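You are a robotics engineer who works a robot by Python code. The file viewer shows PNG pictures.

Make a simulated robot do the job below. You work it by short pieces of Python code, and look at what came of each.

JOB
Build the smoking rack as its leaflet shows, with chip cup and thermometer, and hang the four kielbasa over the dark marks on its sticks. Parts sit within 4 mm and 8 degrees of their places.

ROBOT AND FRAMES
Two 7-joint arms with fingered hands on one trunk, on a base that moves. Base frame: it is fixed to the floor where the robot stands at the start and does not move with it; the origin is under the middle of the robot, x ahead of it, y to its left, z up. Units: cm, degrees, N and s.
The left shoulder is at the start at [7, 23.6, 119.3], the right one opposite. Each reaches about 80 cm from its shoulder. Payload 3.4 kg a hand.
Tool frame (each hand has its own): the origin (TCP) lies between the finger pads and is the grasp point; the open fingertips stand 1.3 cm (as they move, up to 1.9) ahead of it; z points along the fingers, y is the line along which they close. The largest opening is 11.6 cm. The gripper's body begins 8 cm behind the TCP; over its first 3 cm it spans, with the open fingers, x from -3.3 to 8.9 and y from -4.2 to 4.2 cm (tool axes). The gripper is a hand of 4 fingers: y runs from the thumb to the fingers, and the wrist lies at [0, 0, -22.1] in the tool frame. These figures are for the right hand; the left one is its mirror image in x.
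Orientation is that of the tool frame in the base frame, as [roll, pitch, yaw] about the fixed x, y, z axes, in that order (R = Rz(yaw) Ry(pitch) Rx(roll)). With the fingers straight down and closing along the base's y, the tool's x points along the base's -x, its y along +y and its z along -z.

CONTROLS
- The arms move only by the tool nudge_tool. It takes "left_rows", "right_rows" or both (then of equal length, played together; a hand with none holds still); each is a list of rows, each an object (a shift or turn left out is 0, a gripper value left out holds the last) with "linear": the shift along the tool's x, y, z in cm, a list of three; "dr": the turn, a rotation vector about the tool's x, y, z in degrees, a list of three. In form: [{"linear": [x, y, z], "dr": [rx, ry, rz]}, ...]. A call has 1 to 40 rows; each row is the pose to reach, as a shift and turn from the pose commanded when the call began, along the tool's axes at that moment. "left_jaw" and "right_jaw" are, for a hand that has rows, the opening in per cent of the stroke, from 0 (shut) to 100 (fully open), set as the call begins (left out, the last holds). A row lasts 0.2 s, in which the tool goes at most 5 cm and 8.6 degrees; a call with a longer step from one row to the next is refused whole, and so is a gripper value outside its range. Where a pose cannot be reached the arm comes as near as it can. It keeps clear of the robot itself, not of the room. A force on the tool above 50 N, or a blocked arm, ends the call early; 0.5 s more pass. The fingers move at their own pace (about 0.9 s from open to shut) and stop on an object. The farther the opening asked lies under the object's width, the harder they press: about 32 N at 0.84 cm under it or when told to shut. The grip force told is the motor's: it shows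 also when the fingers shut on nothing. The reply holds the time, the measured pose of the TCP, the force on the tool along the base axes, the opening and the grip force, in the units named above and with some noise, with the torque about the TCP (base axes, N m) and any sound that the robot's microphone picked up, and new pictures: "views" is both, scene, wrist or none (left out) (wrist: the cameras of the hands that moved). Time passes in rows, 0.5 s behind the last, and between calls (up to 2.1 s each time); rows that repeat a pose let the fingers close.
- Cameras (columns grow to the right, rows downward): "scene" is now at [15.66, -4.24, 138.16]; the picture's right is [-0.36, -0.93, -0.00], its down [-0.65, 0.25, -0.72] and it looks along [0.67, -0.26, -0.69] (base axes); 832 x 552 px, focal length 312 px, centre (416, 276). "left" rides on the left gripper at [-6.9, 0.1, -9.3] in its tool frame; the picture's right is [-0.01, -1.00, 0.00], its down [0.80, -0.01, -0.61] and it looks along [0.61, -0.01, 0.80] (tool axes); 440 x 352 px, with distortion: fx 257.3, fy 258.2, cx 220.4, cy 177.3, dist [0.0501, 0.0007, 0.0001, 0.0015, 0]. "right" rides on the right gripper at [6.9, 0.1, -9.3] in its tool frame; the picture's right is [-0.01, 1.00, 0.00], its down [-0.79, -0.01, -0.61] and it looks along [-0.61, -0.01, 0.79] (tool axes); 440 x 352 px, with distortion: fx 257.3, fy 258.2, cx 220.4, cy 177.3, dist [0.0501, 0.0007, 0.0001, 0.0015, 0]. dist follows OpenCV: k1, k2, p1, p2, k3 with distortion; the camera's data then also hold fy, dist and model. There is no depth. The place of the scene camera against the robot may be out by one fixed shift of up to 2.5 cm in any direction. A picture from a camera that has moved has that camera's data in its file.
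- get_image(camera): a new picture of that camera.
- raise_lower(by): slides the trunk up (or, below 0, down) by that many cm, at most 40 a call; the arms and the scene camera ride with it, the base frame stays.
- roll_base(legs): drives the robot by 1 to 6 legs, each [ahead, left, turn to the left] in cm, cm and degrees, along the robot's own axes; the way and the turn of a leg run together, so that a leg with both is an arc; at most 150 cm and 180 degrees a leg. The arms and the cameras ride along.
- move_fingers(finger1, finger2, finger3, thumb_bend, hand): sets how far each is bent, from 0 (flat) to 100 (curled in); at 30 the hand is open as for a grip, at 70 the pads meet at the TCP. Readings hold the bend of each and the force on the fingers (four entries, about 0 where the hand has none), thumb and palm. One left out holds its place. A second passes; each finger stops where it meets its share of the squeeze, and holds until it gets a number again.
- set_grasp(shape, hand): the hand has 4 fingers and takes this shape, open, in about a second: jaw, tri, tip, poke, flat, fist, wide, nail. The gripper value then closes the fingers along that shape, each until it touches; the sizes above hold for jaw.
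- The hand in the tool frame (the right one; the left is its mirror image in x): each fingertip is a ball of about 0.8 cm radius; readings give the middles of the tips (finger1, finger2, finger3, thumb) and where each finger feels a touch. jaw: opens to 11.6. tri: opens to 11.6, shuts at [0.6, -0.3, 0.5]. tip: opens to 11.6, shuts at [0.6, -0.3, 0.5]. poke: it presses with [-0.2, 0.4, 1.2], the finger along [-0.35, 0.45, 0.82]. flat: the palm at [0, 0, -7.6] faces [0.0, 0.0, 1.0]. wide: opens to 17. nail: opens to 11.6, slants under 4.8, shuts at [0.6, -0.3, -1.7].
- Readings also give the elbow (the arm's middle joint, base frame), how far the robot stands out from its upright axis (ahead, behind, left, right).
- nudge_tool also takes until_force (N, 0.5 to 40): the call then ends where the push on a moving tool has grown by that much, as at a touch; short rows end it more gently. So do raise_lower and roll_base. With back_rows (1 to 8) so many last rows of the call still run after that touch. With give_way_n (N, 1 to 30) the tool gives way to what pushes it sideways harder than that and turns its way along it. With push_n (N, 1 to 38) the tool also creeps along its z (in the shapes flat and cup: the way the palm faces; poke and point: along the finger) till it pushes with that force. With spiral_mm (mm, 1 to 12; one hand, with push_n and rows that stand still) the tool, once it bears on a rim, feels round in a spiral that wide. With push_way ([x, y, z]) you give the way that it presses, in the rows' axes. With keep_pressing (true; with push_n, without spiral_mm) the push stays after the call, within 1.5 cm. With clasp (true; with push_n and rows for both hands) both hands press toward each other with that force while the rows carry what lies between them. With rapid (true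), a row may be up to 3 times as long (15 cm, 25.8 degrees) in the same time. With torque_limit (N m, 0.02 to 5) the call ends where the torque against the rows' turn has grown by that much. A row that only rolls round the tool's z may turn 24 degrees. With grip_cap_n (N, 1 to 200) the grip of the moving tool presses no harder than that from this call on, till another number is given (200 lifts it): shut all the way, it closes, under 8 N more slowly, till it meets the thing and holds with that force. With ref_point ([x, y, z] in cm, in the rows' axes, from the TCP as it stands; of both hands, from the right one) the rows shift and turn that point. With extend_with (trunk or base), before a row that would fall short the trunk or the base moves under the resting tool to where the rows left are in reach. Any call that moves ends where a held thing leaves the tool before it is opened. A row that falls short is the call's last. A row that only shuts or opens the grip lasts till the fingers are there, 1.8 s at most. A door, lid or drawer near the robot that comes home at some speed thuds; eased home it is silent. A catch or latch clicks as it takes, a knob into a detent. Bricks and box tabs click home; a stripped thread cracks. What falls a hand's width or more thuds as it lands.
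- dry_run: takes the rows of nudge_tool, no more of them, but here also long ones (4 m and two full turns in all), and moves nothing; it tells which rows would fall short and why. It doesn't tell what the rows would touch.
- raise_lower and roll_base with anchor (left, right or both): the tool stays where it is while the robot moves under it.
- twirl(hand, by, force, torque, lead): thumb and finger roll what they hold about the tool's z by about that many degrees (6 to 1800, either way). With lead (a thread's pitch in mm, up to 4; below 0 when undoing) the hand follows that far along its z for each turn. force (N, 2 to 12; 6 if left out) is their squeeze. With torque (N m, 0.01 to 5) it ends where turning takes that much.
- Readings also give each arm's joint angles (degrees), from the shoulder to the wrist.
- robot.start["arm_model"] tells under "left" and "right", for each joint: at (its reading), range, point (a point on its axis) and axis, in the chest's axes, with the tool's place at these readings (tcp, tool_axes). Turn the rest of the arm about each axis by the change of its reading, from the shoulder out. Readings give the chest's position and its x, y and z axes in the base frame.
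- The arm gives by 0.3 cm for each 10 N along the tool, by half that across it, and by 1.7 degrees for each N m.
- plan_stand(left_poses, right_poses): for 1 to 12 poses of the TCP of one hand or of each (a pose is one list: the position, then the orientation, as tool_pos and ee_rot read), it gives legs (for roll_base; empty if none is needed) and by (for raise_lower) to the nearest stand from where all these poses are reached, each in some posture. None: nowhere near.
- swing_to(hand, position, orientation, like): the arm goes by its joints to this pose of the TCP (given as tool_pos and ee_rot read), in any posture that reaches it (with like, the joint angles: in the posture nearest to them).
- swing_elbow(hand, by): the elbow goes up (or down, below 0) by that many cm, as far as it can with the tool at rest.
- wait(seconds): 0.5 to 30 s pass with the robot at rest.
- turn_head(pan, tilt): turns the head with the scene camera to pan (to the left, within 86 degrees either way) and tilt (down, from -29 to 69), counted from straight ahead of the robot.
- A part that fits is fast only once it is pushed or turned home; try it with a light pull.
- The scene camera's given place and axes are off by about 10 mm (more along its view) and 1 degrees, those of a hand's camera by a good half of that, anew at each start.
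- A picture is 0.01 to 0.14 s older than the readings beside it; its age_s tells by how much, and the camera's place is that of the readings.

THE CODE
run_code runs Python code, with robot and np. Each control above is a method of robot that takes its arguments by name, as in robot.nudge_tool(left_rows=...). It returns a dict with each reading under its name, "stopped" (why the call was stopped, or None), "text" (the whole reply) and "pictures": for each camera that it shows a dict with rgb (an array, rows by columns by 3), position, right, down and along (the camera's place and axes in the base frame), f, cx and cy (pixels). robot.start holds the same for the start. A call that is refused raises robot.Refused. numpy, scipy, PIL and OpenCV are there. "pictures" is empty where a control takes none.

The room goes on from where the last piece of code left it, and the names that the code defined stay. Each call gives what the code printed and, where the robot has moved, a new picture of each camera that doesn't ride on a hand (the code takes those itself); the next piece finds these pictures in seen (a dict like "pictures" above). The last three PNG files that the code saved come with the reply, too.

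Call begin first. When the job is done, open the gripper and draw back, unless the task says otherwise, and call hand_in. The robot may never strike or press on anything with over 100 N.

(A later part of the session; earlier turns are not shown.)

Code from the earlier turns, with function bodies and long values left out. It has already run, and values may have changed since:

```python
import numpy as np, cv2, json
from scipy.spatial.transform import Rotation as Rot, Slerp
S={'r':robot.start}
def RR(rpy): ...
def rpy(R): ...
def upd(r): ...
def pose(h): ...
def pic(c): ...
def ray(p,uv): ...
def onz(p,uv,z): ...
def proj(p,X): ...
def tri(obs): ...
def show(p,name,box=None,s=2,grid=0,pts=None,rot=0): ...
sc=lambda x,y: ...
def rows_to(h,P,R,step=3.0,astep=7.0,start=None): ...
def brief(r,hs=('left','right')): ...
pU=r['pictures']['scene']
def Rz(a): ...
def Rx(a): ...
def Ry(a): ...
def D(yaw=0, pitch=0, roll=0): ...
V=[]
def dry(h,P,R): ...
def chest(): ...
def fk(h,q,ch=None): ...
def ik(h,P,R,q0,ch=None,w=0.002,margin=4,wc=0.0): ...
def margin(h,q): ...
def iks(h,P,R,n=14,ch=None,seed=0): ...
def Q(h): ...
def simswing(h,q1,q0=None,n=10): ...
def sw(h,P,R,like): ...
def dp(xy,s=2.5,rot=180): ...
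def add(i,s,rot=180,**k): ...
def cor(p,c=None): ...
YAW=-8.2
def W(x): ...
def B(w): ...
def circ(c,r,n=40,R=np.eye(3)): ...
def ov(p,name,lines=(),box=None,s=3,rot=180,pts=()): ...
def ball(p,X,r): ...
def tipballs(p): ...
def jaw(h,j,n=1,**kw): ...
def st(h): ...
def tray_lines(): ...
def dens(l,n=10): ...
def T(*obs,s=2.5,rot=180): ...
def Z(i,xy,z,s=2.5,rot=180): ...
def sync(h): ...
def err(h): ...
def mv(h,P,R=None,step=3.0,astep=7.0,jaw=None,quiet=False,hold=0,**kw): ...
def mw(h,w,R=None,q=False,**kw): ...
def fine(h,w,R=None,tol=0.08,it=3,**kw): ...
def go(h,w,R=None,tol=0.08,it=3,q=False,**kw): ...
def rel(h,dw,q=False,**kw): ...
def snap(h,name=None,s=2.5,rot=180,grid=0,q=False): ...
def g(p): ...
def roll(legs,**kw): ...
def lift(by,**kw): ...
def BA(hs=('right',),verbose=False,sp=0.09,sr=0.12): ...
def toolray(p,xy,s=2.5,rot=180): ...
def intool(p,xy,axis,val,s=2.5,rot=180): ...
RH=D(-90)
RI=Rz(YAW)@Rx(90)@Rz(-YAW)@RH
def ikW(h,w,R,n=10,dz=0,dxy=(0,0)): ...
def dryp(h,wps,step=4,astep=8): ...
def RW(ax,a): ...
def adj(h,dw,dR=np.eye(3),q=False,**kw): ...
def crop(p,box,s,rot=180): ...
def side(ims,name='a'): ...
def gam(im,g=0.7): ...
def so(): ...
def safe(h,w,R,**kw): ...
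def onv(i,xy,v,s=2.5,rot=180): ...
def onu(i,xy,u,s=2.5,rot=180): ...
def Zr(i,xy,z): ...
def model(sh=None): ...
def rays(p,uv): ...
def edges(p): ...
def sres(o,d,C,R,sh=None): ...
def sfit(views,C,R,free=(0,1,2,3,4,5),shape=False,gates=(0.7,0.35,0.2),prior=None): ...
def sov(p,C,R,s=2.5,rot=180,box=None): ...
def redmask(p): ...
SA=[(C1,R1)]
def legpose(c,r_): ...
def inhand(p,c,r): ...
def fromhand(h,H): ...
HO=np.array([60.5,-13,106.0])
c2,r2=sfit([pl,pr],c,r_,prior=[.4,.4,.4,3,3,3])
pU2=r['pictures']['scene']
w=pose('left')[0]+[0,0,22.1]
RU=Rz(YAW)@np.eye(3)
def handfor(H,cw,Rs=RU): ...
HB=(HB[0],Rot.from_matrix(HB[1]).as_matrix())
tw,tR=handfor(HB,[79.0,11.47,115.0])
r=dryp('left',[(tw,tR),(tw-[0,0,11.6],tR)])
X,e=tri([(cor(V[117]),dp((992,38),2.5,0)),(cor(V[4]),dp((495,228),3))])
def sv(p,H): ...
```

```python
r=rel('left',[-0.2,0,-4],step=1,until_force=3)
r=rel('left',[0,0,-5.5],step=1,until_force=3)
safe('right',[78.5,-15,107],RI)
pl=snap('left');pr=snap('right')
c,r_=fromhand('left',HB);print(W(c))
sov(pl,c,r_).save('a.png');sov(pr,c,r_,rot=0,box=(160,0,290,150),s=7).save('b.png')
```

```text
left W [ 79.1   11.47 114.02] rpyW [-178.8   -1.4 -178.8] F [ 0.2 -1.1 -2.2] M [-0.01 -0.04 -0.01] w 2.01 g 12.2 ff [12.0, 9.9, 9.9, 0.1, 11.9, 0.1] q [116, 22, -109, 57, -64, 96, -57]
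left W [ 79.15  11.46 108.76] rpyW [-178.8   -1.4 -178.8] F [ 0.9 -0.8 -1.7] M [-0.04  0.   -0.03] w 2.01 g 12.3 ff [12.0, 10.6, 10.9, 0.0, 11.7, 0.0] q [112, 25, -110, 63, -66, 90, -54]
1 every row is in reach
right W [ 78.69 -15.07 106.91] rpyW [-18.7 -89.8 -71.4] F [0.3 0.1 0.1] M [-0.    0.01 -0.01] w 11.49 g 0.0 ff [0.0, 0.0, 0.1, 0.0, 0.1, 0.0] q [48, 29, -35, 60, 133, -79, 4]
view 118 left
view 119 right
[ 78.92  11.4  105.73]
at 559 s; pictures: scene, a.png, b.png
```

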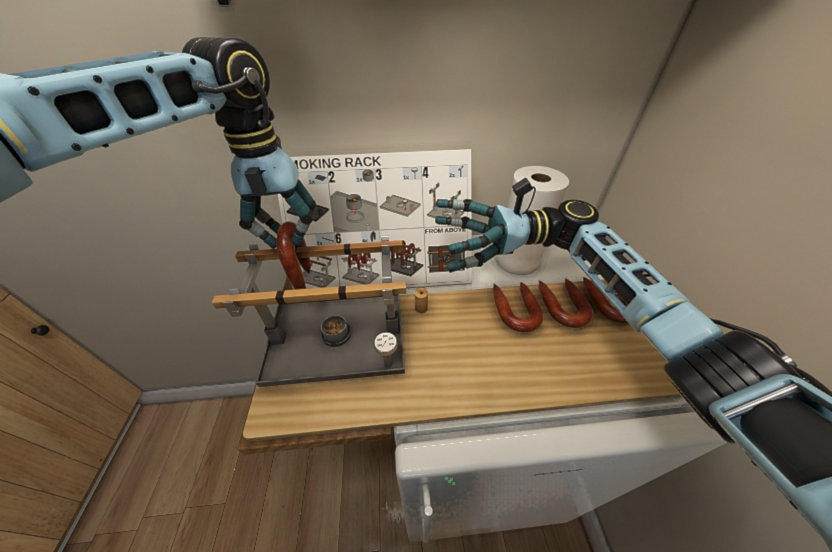

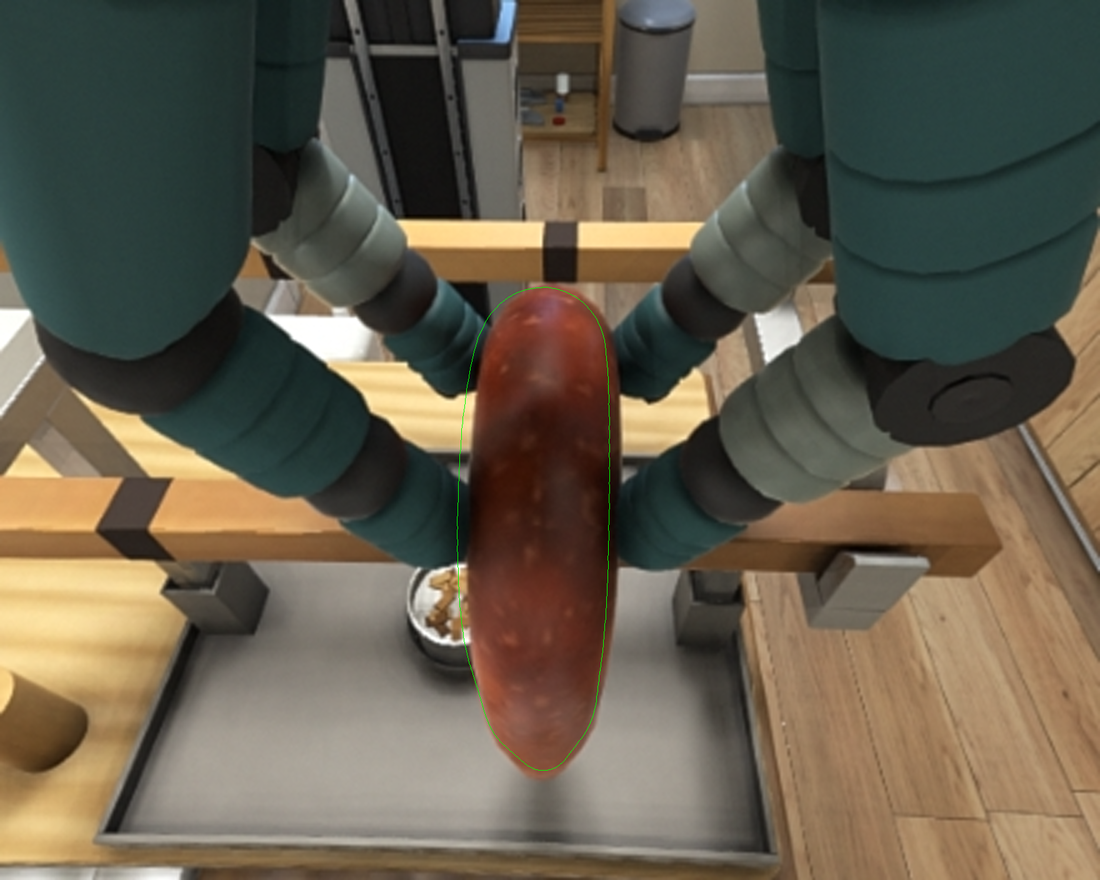

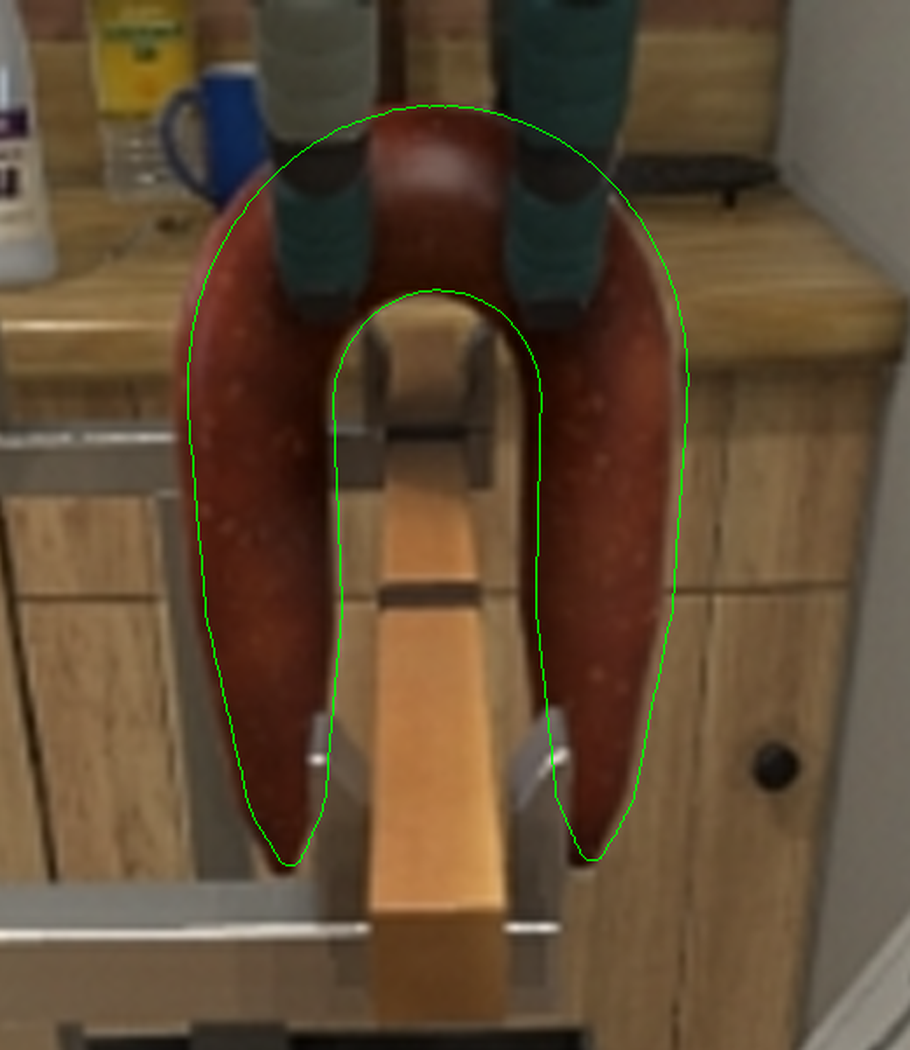

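```python
p=V[118]
mR=Z(118,(133,504),105.25);mF=Z(118,(560,235),105.25);eL=Z(118,(988,519),105.25)
def vcentre(i,row,xl,xr,dist):
    p=V[i];o,d=ray(cor(p),dp(((xl+xr)/2,row)));return W(o+d*dist)
sc_=vcentre(118,480,470,620,10.6)
print(mR,mF,eL,sc_)
dv=(mR[1]+9.0+eL[1]-9.45)/2-sc_[1];print('dv',dv)
rel('left',[0,dv,-1.0],step=0.5,until_force=3)
r=rel('left',[0,0,-1.8],step=0.1,until_force=2.5)
pl=snap('left','a');pr=snap('right');st('left')
crop(pr,(160,0,290,150),7,rot=0).save('b.png')
```

```text
[ 79.02   2.32 105.25] [ 68.71  11.56 105.25] [ 78.96  20.89 105.25] [ 80.58  11.61 108.72]
dv -0.23456398777380905
left W [ 79.11  11.34 107.64] rpyW [-178.8   -1.5 -178.8] F [-0.8  0.3 -1.3] M [-0.01  0.02 -0.02] w 2.01 g 11.8 ff [12.1, 10.6, 10.9, 0.1, 11.8, 0.0] q [111, 25, -110, 64, -67, 89, -54]
RESYNC stopped in row 12 (left hand): the force on the tool changed by as much as was asked; the commanded pose now lies on the row's line, as far along as the tool got [ 0.03  0.    0.99 -0.16  0.1   0.11]
left W [ 79.09  11.3  106.74] rpyW [-178.8   -1.4 -178.8] F [ 0.1  0.7 -0.8] M [ 0.01 -0.04 -0.01] w 2.05 g 11.7 ff [12.4, 10.7, 11.0, 0.0, 11.9, 0.1] q [110, 26, -110, 65, -67, 88, -53]
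view 120 left
view 121 right
left W [ 79.07  11.29 106.75] rpyW [-178.8   -1.4 -178.8] F [-0.5 -0.6 -1.4] M [ 0.02 -0.02 -0.03] w 2.05 g 12.1 ff [12.2, 10.7, 11.0, 0.1, 11.8, 0.0] q [110, 26, -110, 65, -67, 88, -53]
at 564 s; pictures: scene, a.png, b.png
```

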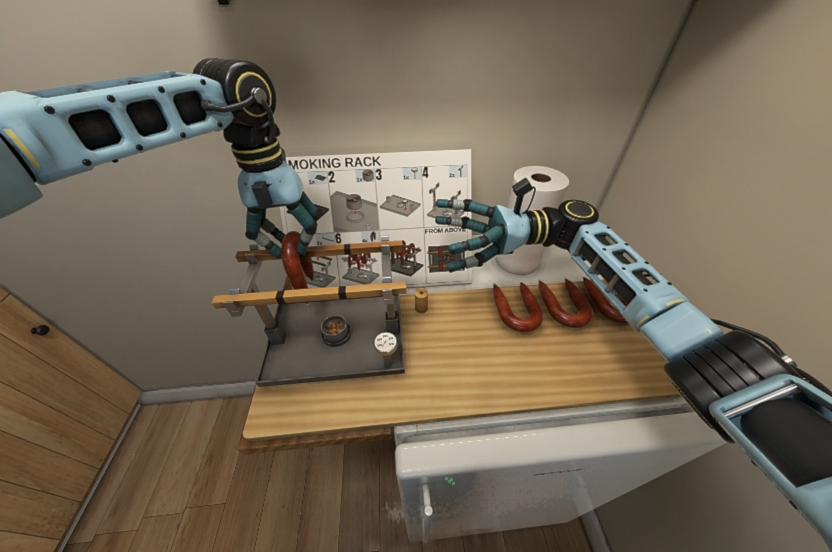

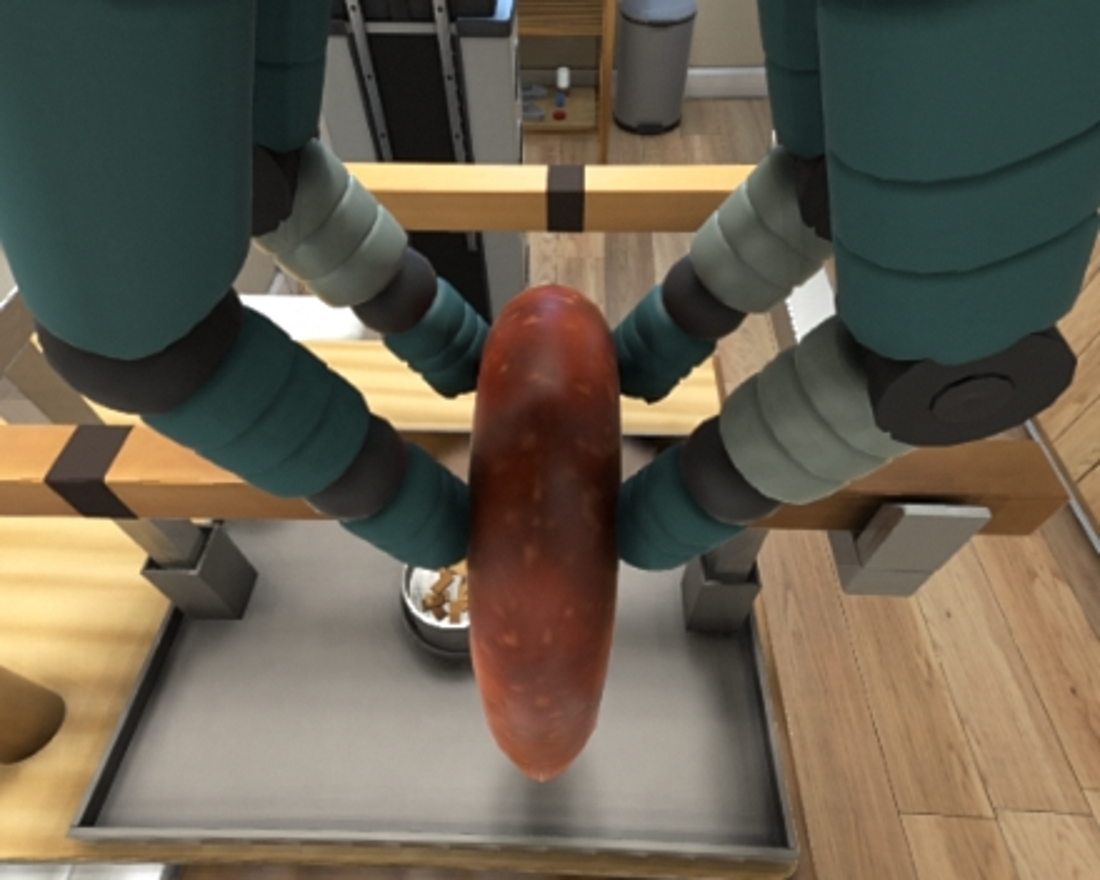

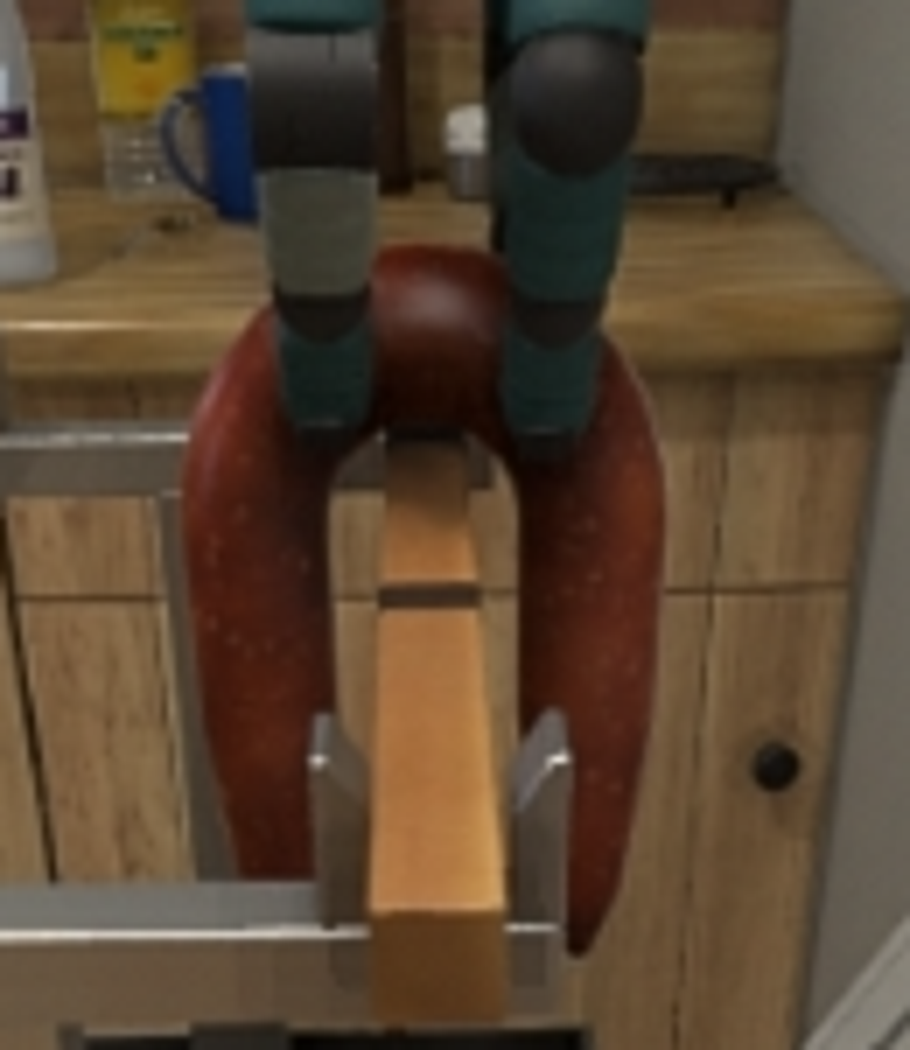

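```python
rel('left',[0,0,-0.1],hold=2)
jaw('left',34,5);upd(robot.wait(seconds=1))
rel('left',[0,0,2],step=0.5,until_force=3)
rel('left',[0,0,5],step=1.5)
jaw('left',70,3);upd(robot.wait(seconds=1))
pl=snap('left');pr=snap('right')
c,r_=sfit([pl,pr],B([79,11.4,103.65]),RU,prior=[.5,.5,.3,5,5,5]);print(W(c),W(Rot.from_matrix(r_@RU.T).as_rotvec(degrees=True)))
sov(pl,c,r_).save('a.png');sov(pr,c,r_,rot=0,box=(160,0,290,150),s=7).save('b.png')
```

```text
left W [ 79.11  11.27 106.71] rpyW [-178.8   -1.4 -178.8] F [0.3 0.3 1.6] M [ 0.04 -0.   -0.02] w 2.06 g 12.5 ff [12.7, 10.3, 10.3, 0.0, 12.7, 0.0] q [110, 26, -110, 65, -67, 88, -53]
left W [ 79.1   11.18 108.54] rpyW [-178.8   -1.4 -178.8] F [-0.1  0.3 -0.2] M [-0.02 -0.02  0.02] w 4.01 g 0.0 ff [0.0, 0.0, 0.0, 0.0, 0.0, 0.0] q [111, 25, -110, 63, -67, 90, -54]
left W [ 79.04  11.38 113.58] rpyW [-178.8   -1.5 -178.8] F [0.1 1.  0.4] M [-0.01 -0.01 -0.01] w 4.03 g 0.0 ff [0.1, 0.0, 0.0, 0.0, 0.0, 0.0] q [115, 23, -108, 58, -65, 96, -56]
view 122 left
view 123 right
n [303, 331] rms 0.061 d [ 0.24 -0.2   0.   -0.6  -0.51 -0.2 ]
[ 79.24  11.2  103.65] [-0.6  -0.51 -0.2 ]
at 574 s; pictures: scene, a.png, b.png
```

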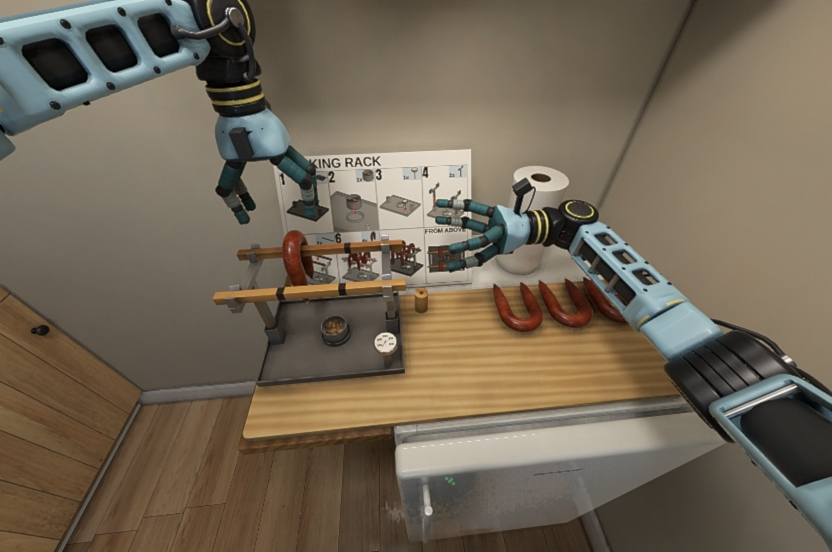

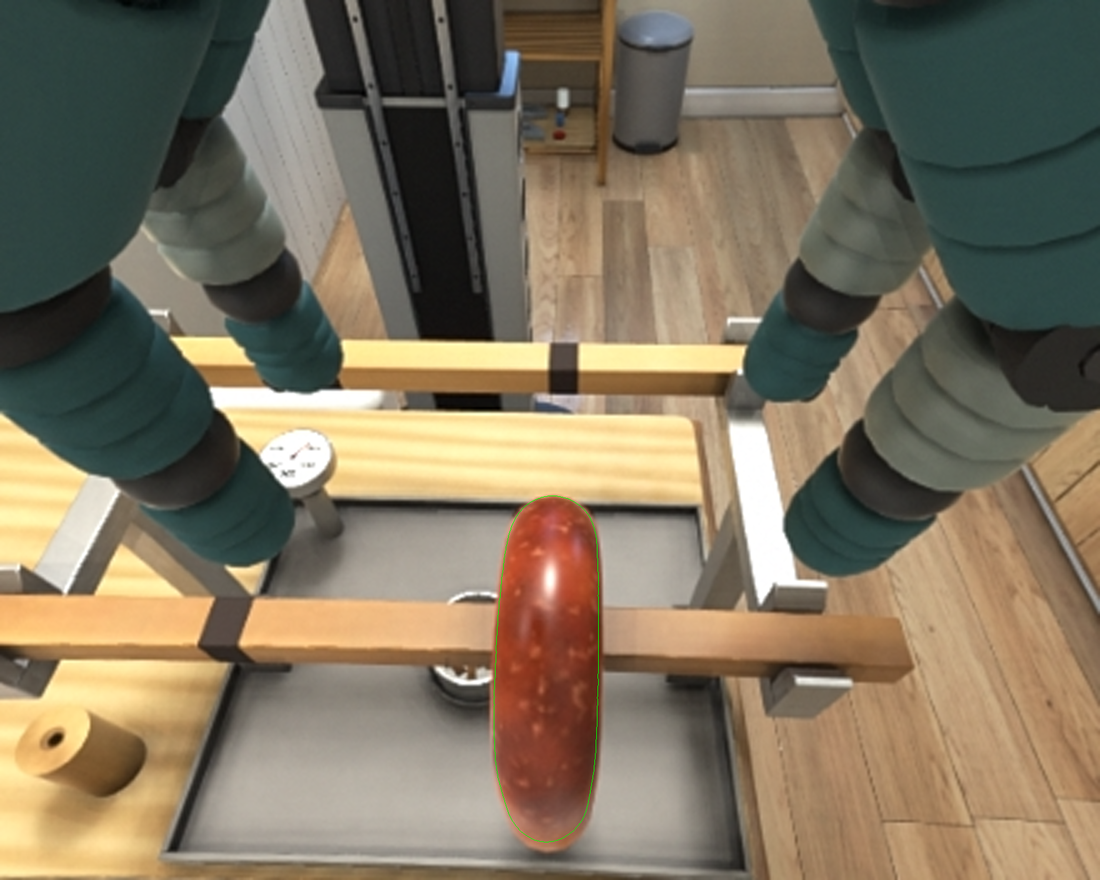

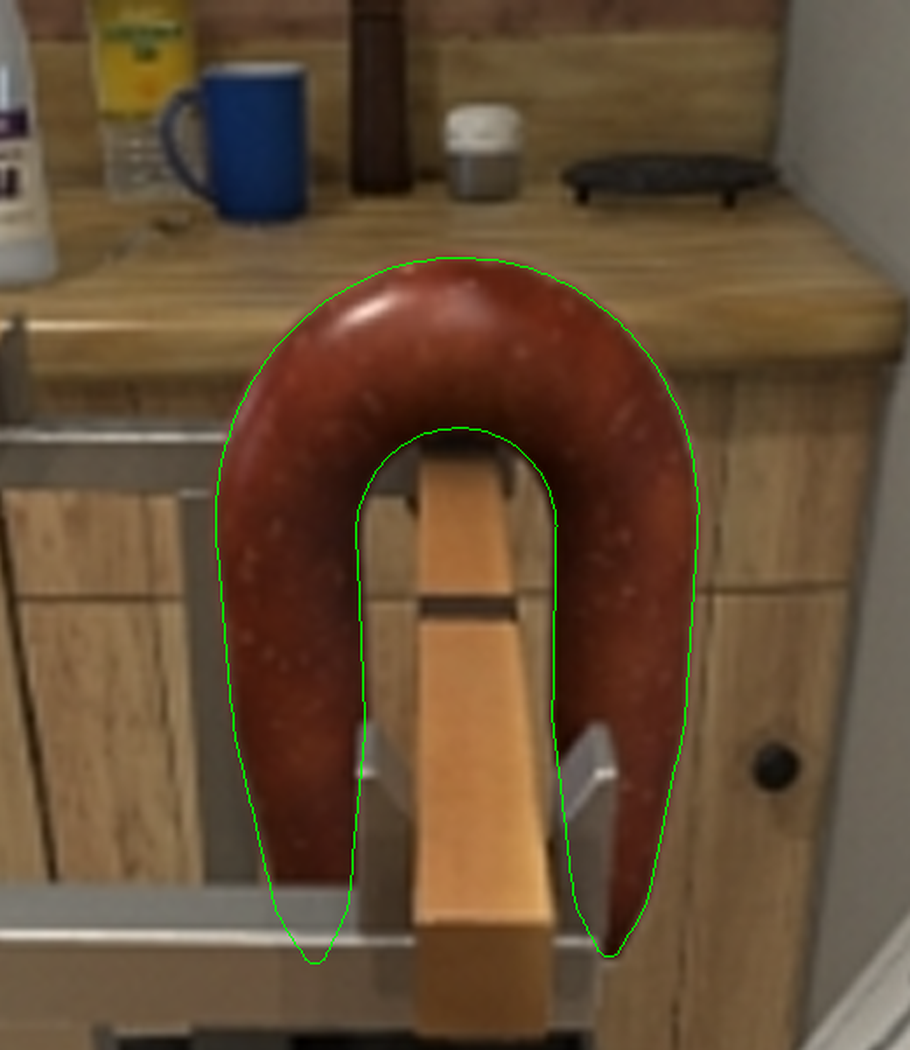

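```python
mR=Z(122,(227,621),105.2);eL=Z(122,(906,641),105.2);print(mR,eL,Z(122,(564,356),105.3),'sausage',Z(122,(548,640),106.7))
safe('left',[66,10,118],D(0),jaw=40)
safe('right',[68,-22,110],RI,jaw=32)
safe('right',[66,-22,108],D(0),astep=8);so()
def pickhover(k):
    c,r_=SA[k];g_,yw=legpose(c,r_)
    safe('right',[g_[0]-3,g_[1],99],D(yw))
    p=snap('right');c,r_=sfit([p],c,r_,free=(0,1,5));print(W(c));g_,yw=legpose(c,r_)
    r=dryp('right',[([g_[0],g_[1],92],D(yw)),([g_[0],g_[1],88],D(yw))]);assert 'every' in r['text']
    go('right',[g_[0],g_[1],91.5],D(yw),step=1.5,until_force=3,it=1);so()
    p=snap('right');c,r_=sfit([p],c,r_,free=(0,1,5));print(W(c));sov(p,c,r_).save('a.png');SA[k]=(c,r_)
pickhover(1)
```

```text
[ 79.34   2.26 105.2 ] [ 79.38  20.73 105.2 ] [ 68.84  11.41 105.3 ] sausage [ 80.27  11.25 106.7 ]
4 every row is in reach
left W [ 66.16  10.04 117.93] rpyW [-180.     0.1 -179.9] F [-0.9 -0.7  1.1] M [-0.02 -0.    0.01] w 4.71 g 0.1 ff [0.0, 0.0, 0.0, 0.1, 0.1, 0.1] q [128, 40, -104, 97, -61, 97, -34]
4 every row is in reach
right W [ 68.14 -22.11 109.89] rpyW [-47.2 -89.8 -42.9] F [-0.8  0.5 -0.2] M [ 0.01  0.02 -0.01] w 3.88 g 0.1 ff [0.1, 0.1, 0.0, 0.0, 0.1, 0.0] q [26, 52, -23, 93, 144, -74, 10]
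15 every row is in reach
right W [ 66.16 -22.03 107.9 ] rpyW [179.9  -0.1 179.9] F [ 0.5  0.4 -0.5] M [ 0.   -0.01  0.  ] w 3.65 g 0.1 ff [0.0, 0.1, 0.0, 0.1, 0.0, 0.0] q [86, 44, -70, 106, 92, -107, -28]
out [54.4, 26.3, 46.1, 47.7] elbowR [ 49.82 -46.25 120.94] elbowL [ 46.39  33.32 134.98]
4 every row is in reach
right W [ 74.31 -27.76  99.03] rpyW [ 180.    -0.1 -180. ] F [ 0.5 -0.   0. ] M [-0.02 -0.   -0.01] w 3.65 g 0.0 ff [0.0, 0.0, 0.0, 0.1, 0.0, 0.0] q [83, 43, -80, 86, 85, -94, -48]
view 124 right
n [544] rms 0.035 d [ 0.05  0.01  0.    0.   -0.   -0.01]
[ 74.65 -30.85  88.05]
3 every row is in reach
right W [ 77.18 -27.76  91.42] rpyW [ 180.    0. -180.] F [0.6 0.2 0.4] M [ 0.   -0.01  0.03] w 3.65 g 0.0 ff [0.1, 0.0, 0.0, 0.1, 0.0, 0.0] q [76, 37, -82, 75, 80, -86, -53]
out [61.1, 26.3, 46.1, 44.8] elbowR [ 51.16 -43.42 116.13] elbowL [ 46.39  33.32 134.98]
view 125 right
n [754] rms 0.04 d [-0.08  0.13 -0.   -0.    0.    0.07]
[ 74.57 -30.72  88.05]
at 588 s; pictures: scene, a.png
```

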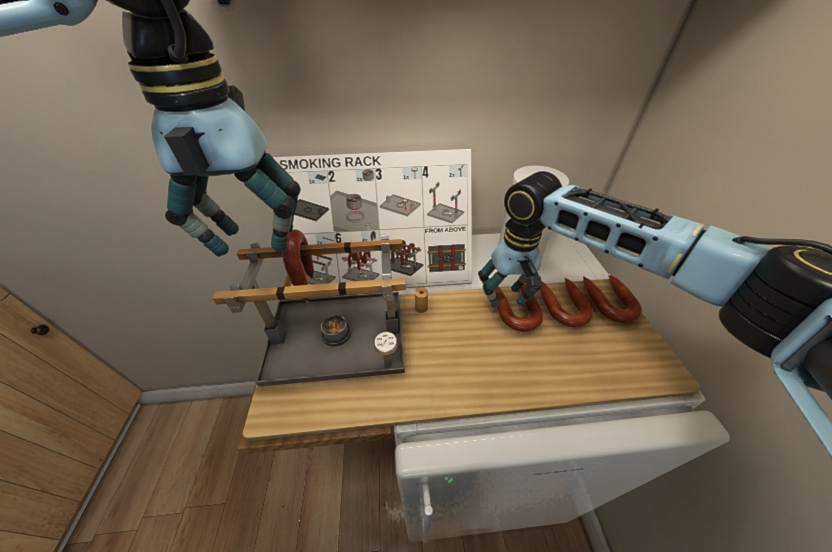

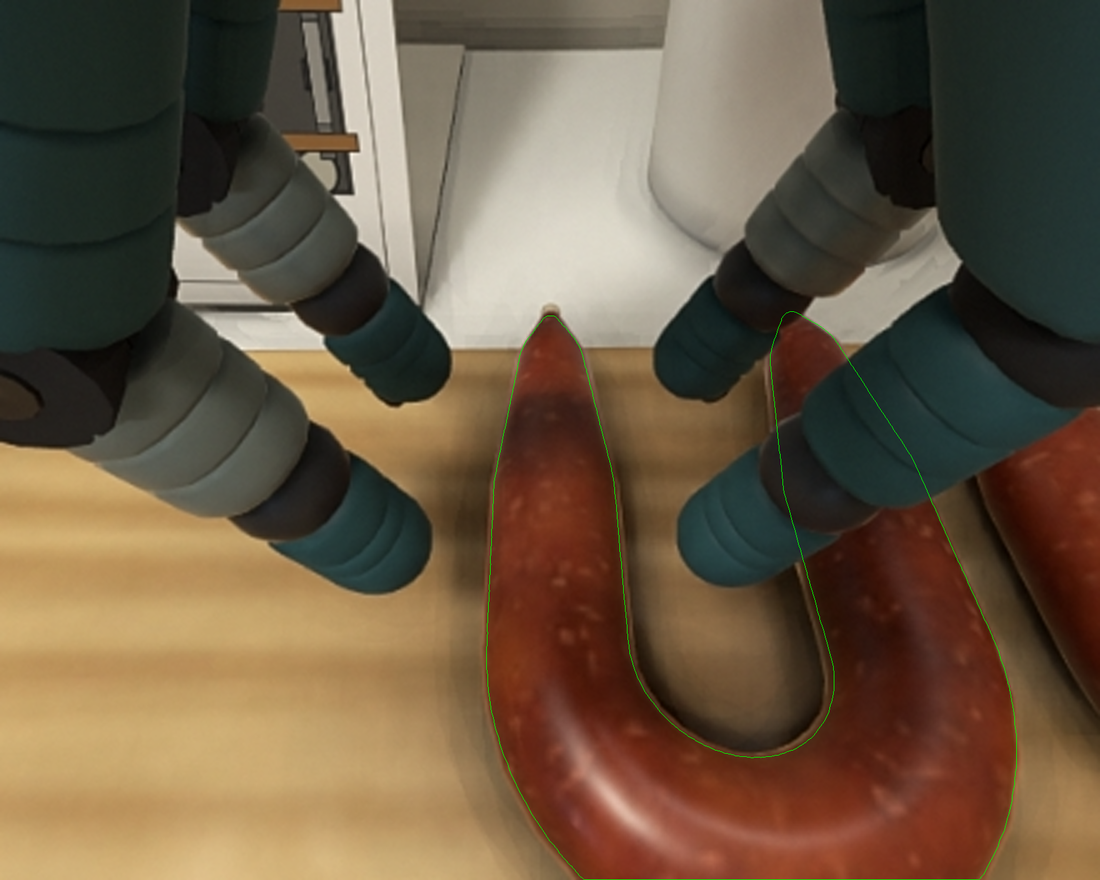

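```python
HA=(np.array([2.72,-3.15,0.2]),np.array([[0,0,1],[1,0,0],[0,1,0.]]))
def ok4(h,f=6): return min(np.array(S['r'][h+'_finger forces'])[[0,1,2,4]])>f
def pickup(k):
    c,r_=SA[k];g_,yw=legpose(c,r_)
    r=go('right',[g_[0],g_[1],88.25],D(yw),step=0.6,until_force=3,it=1);assert not r['stopped']
    jaw('right',0,1,grip_cap_n=12);upd(robot.wait(seconds=1));st('right');print(S['r'].get('right_touch'));assert ok4('right')
    rel('right',[0,0,3],step=0.6)
    p=snap('right');sov(p,*fromhand('right',HA)).save('a.png');assert ok4('right')
def present():
    w=W(pose('right')[0])
    safe('right',[min(w[0],72),w[1],98],D(0))
    safe('right',[65,-22,104],D(0))
    r=dryp('right',[([62,-18,107],RH),(HO,RI)],step=5);assert 'every' in r['text']
    mw('right',[62,-18,107],RH,astep=6);mw('right',HO,RI,astep=5);so();assert ok4('right')
    c,r_=fromhand('right',HA);cw=W(c);print('C',cw)
    mw('left',[cw[0],5,119],D(0),jaw=40)
    mw('left',[cw[0],cw[1],118],D(0))
    go('left',[cw[0],cw[1],115.3],D(0),step=1.5,it=1,until_force=3)
    pl=snap('left');c2,r2=sfit([pl],c,r_,free=(0,1));print('C seen',W(c2));assert np.linalg.norm(c2-c)<0.6
    c2=W(c2)
    r=go('left',[(cw[0]+c2[0])/2,c2[1],cw[2]+2.87],D(0),step=0.7,it=1,until_force=3);assert not r['stopped']
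    pl=snap('left');c,r_=fromhand('right',HA);c2,r2=sfit([pl],c,r_,free=(0,1));H=inhand(pl,c2,r2);print('in left',H[0])
    sov(pl,c2,r2).save('b.png');pr=snap('right');sov(pr,c,r_).save('c.png');return H
pickup(1);H=present()
```

```text
right W [ 77.38 -27.66  88.16] rpyW [ 180.    0. -180.] F [-0.8  0.3 -0.2] M [-0.04 -0.02 -0.01] w 3.65 g 0.1 ff [0.1, 0.1, 0.1, 0.0, 0.0, 0.1] q [73, 36, -83, 72, 78, -83, -54]
right W [ 77.39 -27.67  88.12] rpyW [ 180.    -0.1 -180. ] F [-0.7 -0.3 -0.1] M [ 0.03  0.03 -0.02] w 2.24 g 12.4 ff [10.2, 10.1, 10.0, 0.0, 10.3, 0.0] q [73, 36, -83, 72, 78, -83, -54]
[[1.89, 1.29, 0.39], [-1.88, 1.31, 0.39], [-1.93, -1.22, 0.34], [1.83, -1.15, 0.38]]
right W [ 77.28 -27.66  91.21] rpyW [ 179.9    0.  -180. ] F [ 0.5  0.4 -2.1] M [ 0.02 -0.01  0.03] w 2.24 g 12.2 ff [10.2, 10.2, 10.1, 0.1, 10.5, 0.0] q [76, 37, -83, 74, 80, -86, -54]
view 126 right
3 every row is in reach
right W [ 72.31 -27.7   97.76] rpyW [ 179.9    0.  -180. ] F [ 0.7  0.8 -1. ] M [ 0.03 -0.02  0.03] w 2.24 g 12.1 ff [10.6, 10.6, 10.5, 0.0, 10.8, 0.1] q [80, 47, -79, 93, 83, -94, -45]
3 every row is in reach
right W [ 65.35 -22.18 103.99] rpyW [ 179.9    0.  -180. ] F [-0.9 -0.6 -1.6] M [ 0.05 -0.    0.02] w 2.24 g 12.5 ff [10.5, 10.7, 10.5, 0.0, 10.8, 0.0] q [84, 46, -75, 110, 90, -102, -27]
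24 every row is in reach
right W [ 62.17 -18.   106.9 ] rpyW [-179.8    0.    90. ] F [-0.2  0.1 -2.3] M [-0.03 -0.03  0.05] w 2.24 g 12.0 ff [10.6, 10.9, 10.6, 0.0, 10.8, 0.1] q [86, 40, -71, 114, 94, -106, 73]
right W [ 60.57 -12.94 106.  ] rpyW [  0.5 -89.8 -90.8] F [-0.5  0.2 -1.2] M [-0.01 -0.05  0.  ] w 2.25 g 12.1 ff [10.8, 10.6, 9.3, 0.0, 12.1, 0.1] q [27, 64, -47, 114, 157, -49, -7]
out [54.4, 26.3, 46.0, 54.8] elbowR [ 36.08 -52.87 110.28] elbowL [ 46.39  33.32 134.98]
C [ 57.42 -12.74 108.72]
left W [ 57.33   4.94 119.2 ] rpyW [ 180.     0.  -179.8] F [ 1.1 -0.  -0.8] M [-0.01 -0.03 -0.03] w 4.71 g 0.0 ff [0.0, 0.0, 0.0, 0.0, 0.1, 0.0] q [134, 38, -100, 111, -52, 95, -18]
left W [ 57.27 -12.79 118.06] rpyW [ 179.9   -0.1 -179.8] F [ 0.2  0.5 -0.4] M [-0.04  0.    0.03] w 4.7 g 0.1 ff [0.0, 0.1, 0.0, 0.0, 0.0, 0.1] q [130, 4, -97, 86, -50, 90, -10]
left W [ 57.37 -12.68 115.22] rpyW [ 180.    -0.1 -179.8] F [ 1.2 -0.2  0. ] M [0. 0. 0.] w 4.7 g 0.0 ff [0.0, 0.0, 0.1, 0.0, 0.0, 0.1] q [129, 4, -100, 90, -51, 85, -9]
view 127 left
n [261] rms 0.087 d [-0.02 -0.05  0.   -0.    0.   -0.  ]
C seen [ 57.4  -12.79 108.72]
left W [ 57.4  -12.79 111.52] rpyW [ 180.    -0.1 -179.8] F [-0.5  0.3 -0.2] M [-0.02  0.01  0.03] w 4.7 g 0.1 ff [0.1, 0.0, 0.0, 0.1, 0.0, 0.0] q [126, 4, -102, 93, -54, 81, -7]
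view 128 left
n [338] rms 0.079 d [ 0.33 -0.01  0.   -0.    0.   -0.  ]
in left [-0.31  0.01  2.85]
view 129 right
at 617 s; pictures: scene, a.png, b.png, c.png
```

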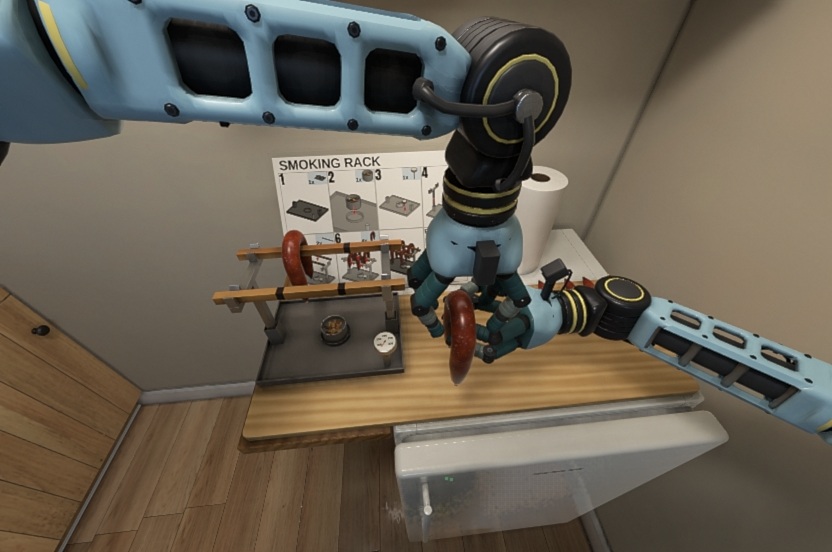

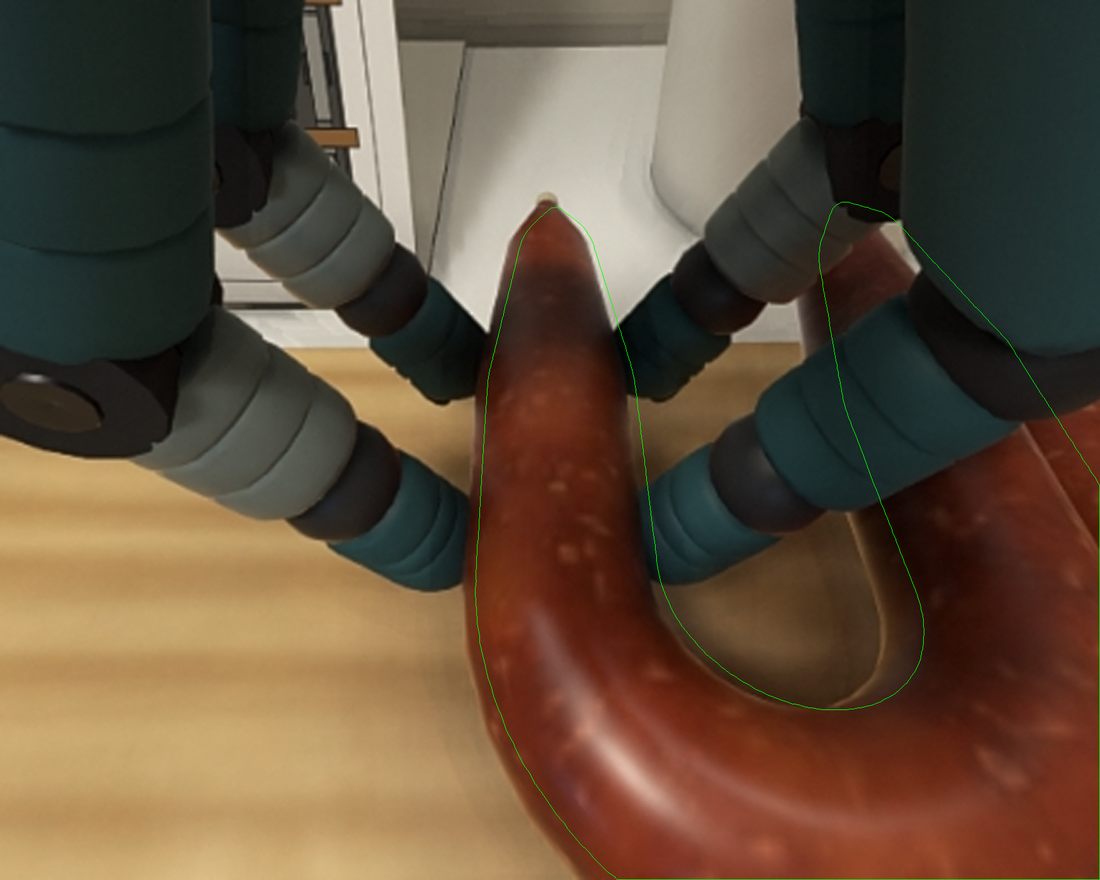

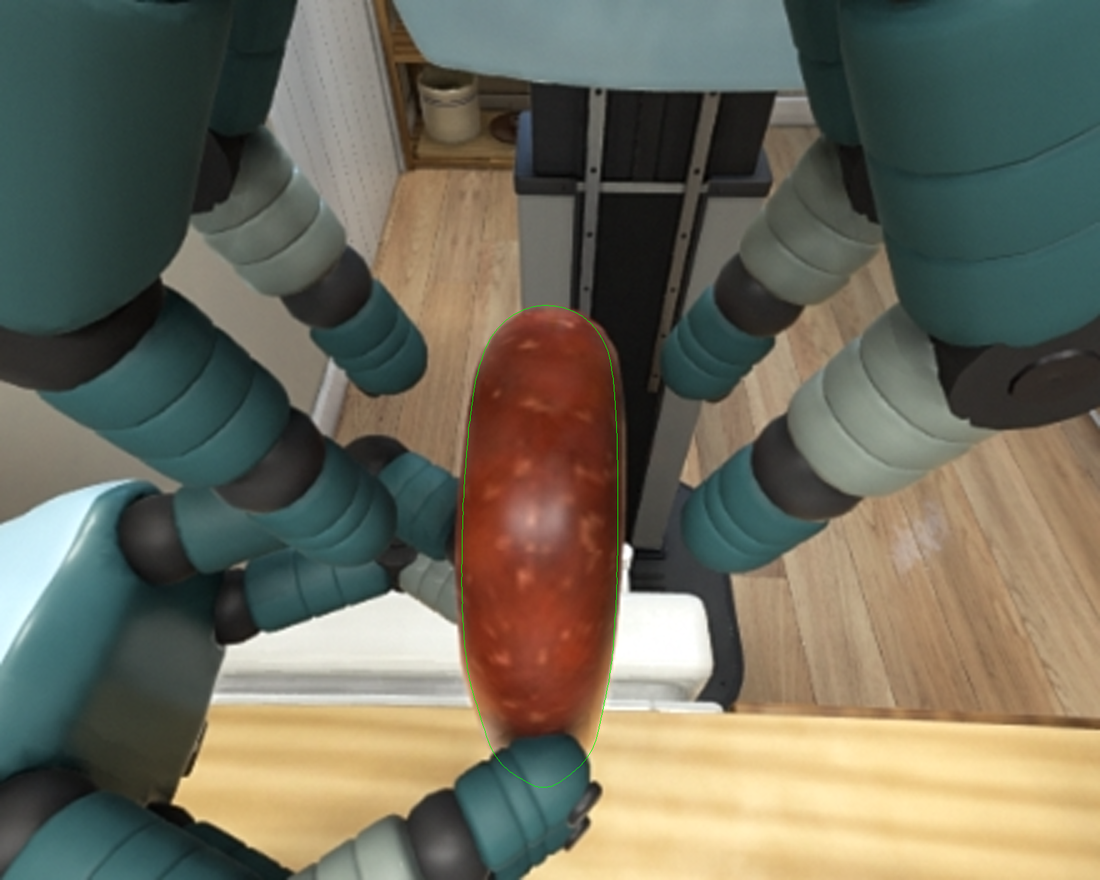

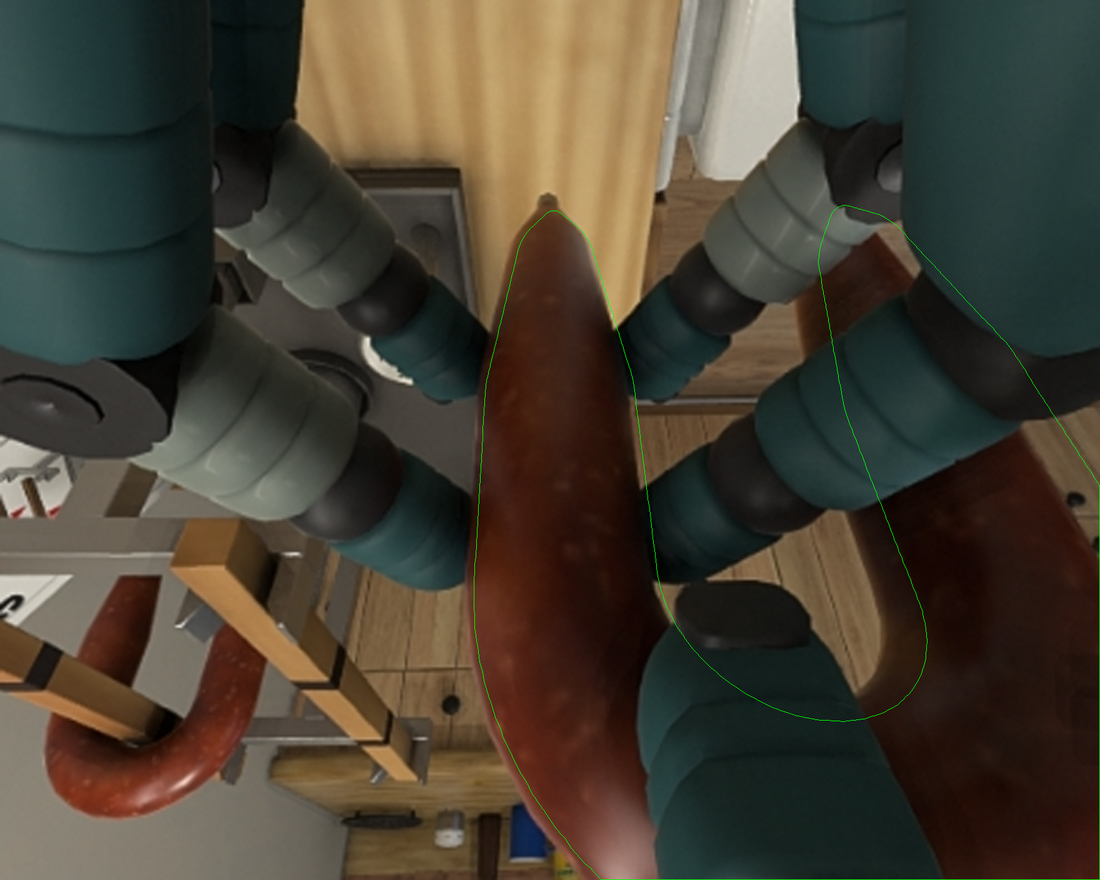

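```python
import inspect
adj('left',[0.25,0,0.1])
jaw('left',0,1,grip_cap_n=12); upd(robot.wait(seconds=1))
print(ok4('left')); st('left'); st('right')
```

```text
left W [ 57.57 -12.74 111.72] rpyW [ 180.    -0.1 -179.8] F [0.2 0.9 0.4] M [0.01 0.02 0.  ] w 4.7 g 0.0 ff [0.1, 0.0, 0.0, 0.0, 0.0, 0.0] q [126, 4, -102, 92, -54, 81, -8]
True
left W [ 57.56 -12.73 111.71] rpyW [ 180.    -0.1 -179.8] F [-0.1 -0.1 -0.3] M [ 0.01  0.04 -0.01] w 2.44 g 12.2 ff [9.9, 10.9, 10.2, 0.0, 10.5, 0.0] q [126, 4, -102, 92, -54, 81, -8]
right W [ 60.68 -12.96 105.92] rpyW [  1.6 -89.7 -91.8] F [ 0.7  0.7 -1.1] M [ 0.03 -0.06  0.01] w 2.24 g 12.2 ff [10.7, 10.7, 9.4, 0.0, 12.1, 0.0] q [26, 64, -45, 114, 156, -49, -6]
at 620 s; pictures: scene
```

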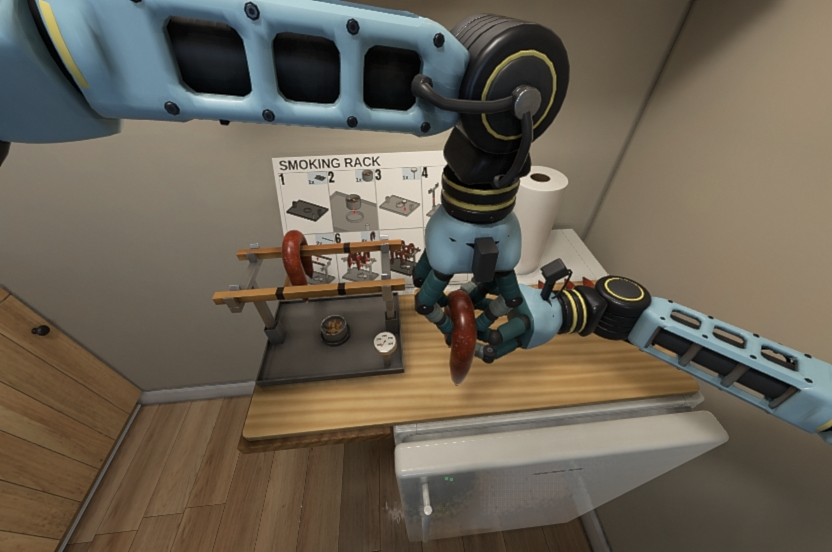

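```python
def release():
    global HB,c2,r2
    c,r_=fromhand('right',HA); jaw('right',31,4); st('right')
    r=adj('right',[0,-4,0],step=0.8,until_force=3); assert not r['stopped']
    adj('right',[-1,-7,0],step=2); jaw('right',100,4)
    pl=snap('left');pr=snap('right')
    c2,r2=sfit([pl,pr],c,r_,prior=[.4,.4,.4,3,3,3]); HB=inhand(pl,c2,r2)
    print(HB[0], W(c2), rpy(r2@RU.T)); sov(pl,c2,r2).save('a.png'); sov(pr,c2,r2,rot=0).save('b.png'); print(ok4('left'))
release()
```

```text
right W [ 60.64 -12.92 105.86] rpyW [-18.  -89.7 -72.3] F [ 0.1  1.4 -0.2] M [-0.01 -0.02 -0.01] w 3.71 g 0.0 ff [0.1, 0.0, 0.0, 0.0, 0.0, 0.1] q [26, 63, -45, 114, 156, -49, -6]
right W [ 60.67 -17.07 105.91] rpyW [-18.6 -89.7 -71.8] F [ 0.2  0.4 -0.1] M [-0.01  0.01 -0.02] w 3.71 g 0.0 ff [0.0, 0.1, 0.0, 0.0, 0.0, 0.0] q [15, 65, -32, 112, 155, -57, -6]
right W [ 59.41 -24.15 105.79] rpyW [-35.3 -89.7 -54.6] F [-0.6  0.3  0.2] M [-0.01 -0.02  0.  ] w 3.71 g 0.0 ff [0.0, 0.0, 0.1, 0.0, 0.0, 0.1] q [-4, 65, -8, 108, 154, -71, -4]
view 130 left
view 131 right
n [357, 609] rms 0.06 d [-0.08 -0.03  0.06  0.58 -0.11 -0.61]
[ 0.11 -0.06  2.98] [ 57.45 -12.8  108.7 ] [ 0.85 -0.24 -0.81]
True
at 628 s; pictures: scene, a.png, b.png
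```

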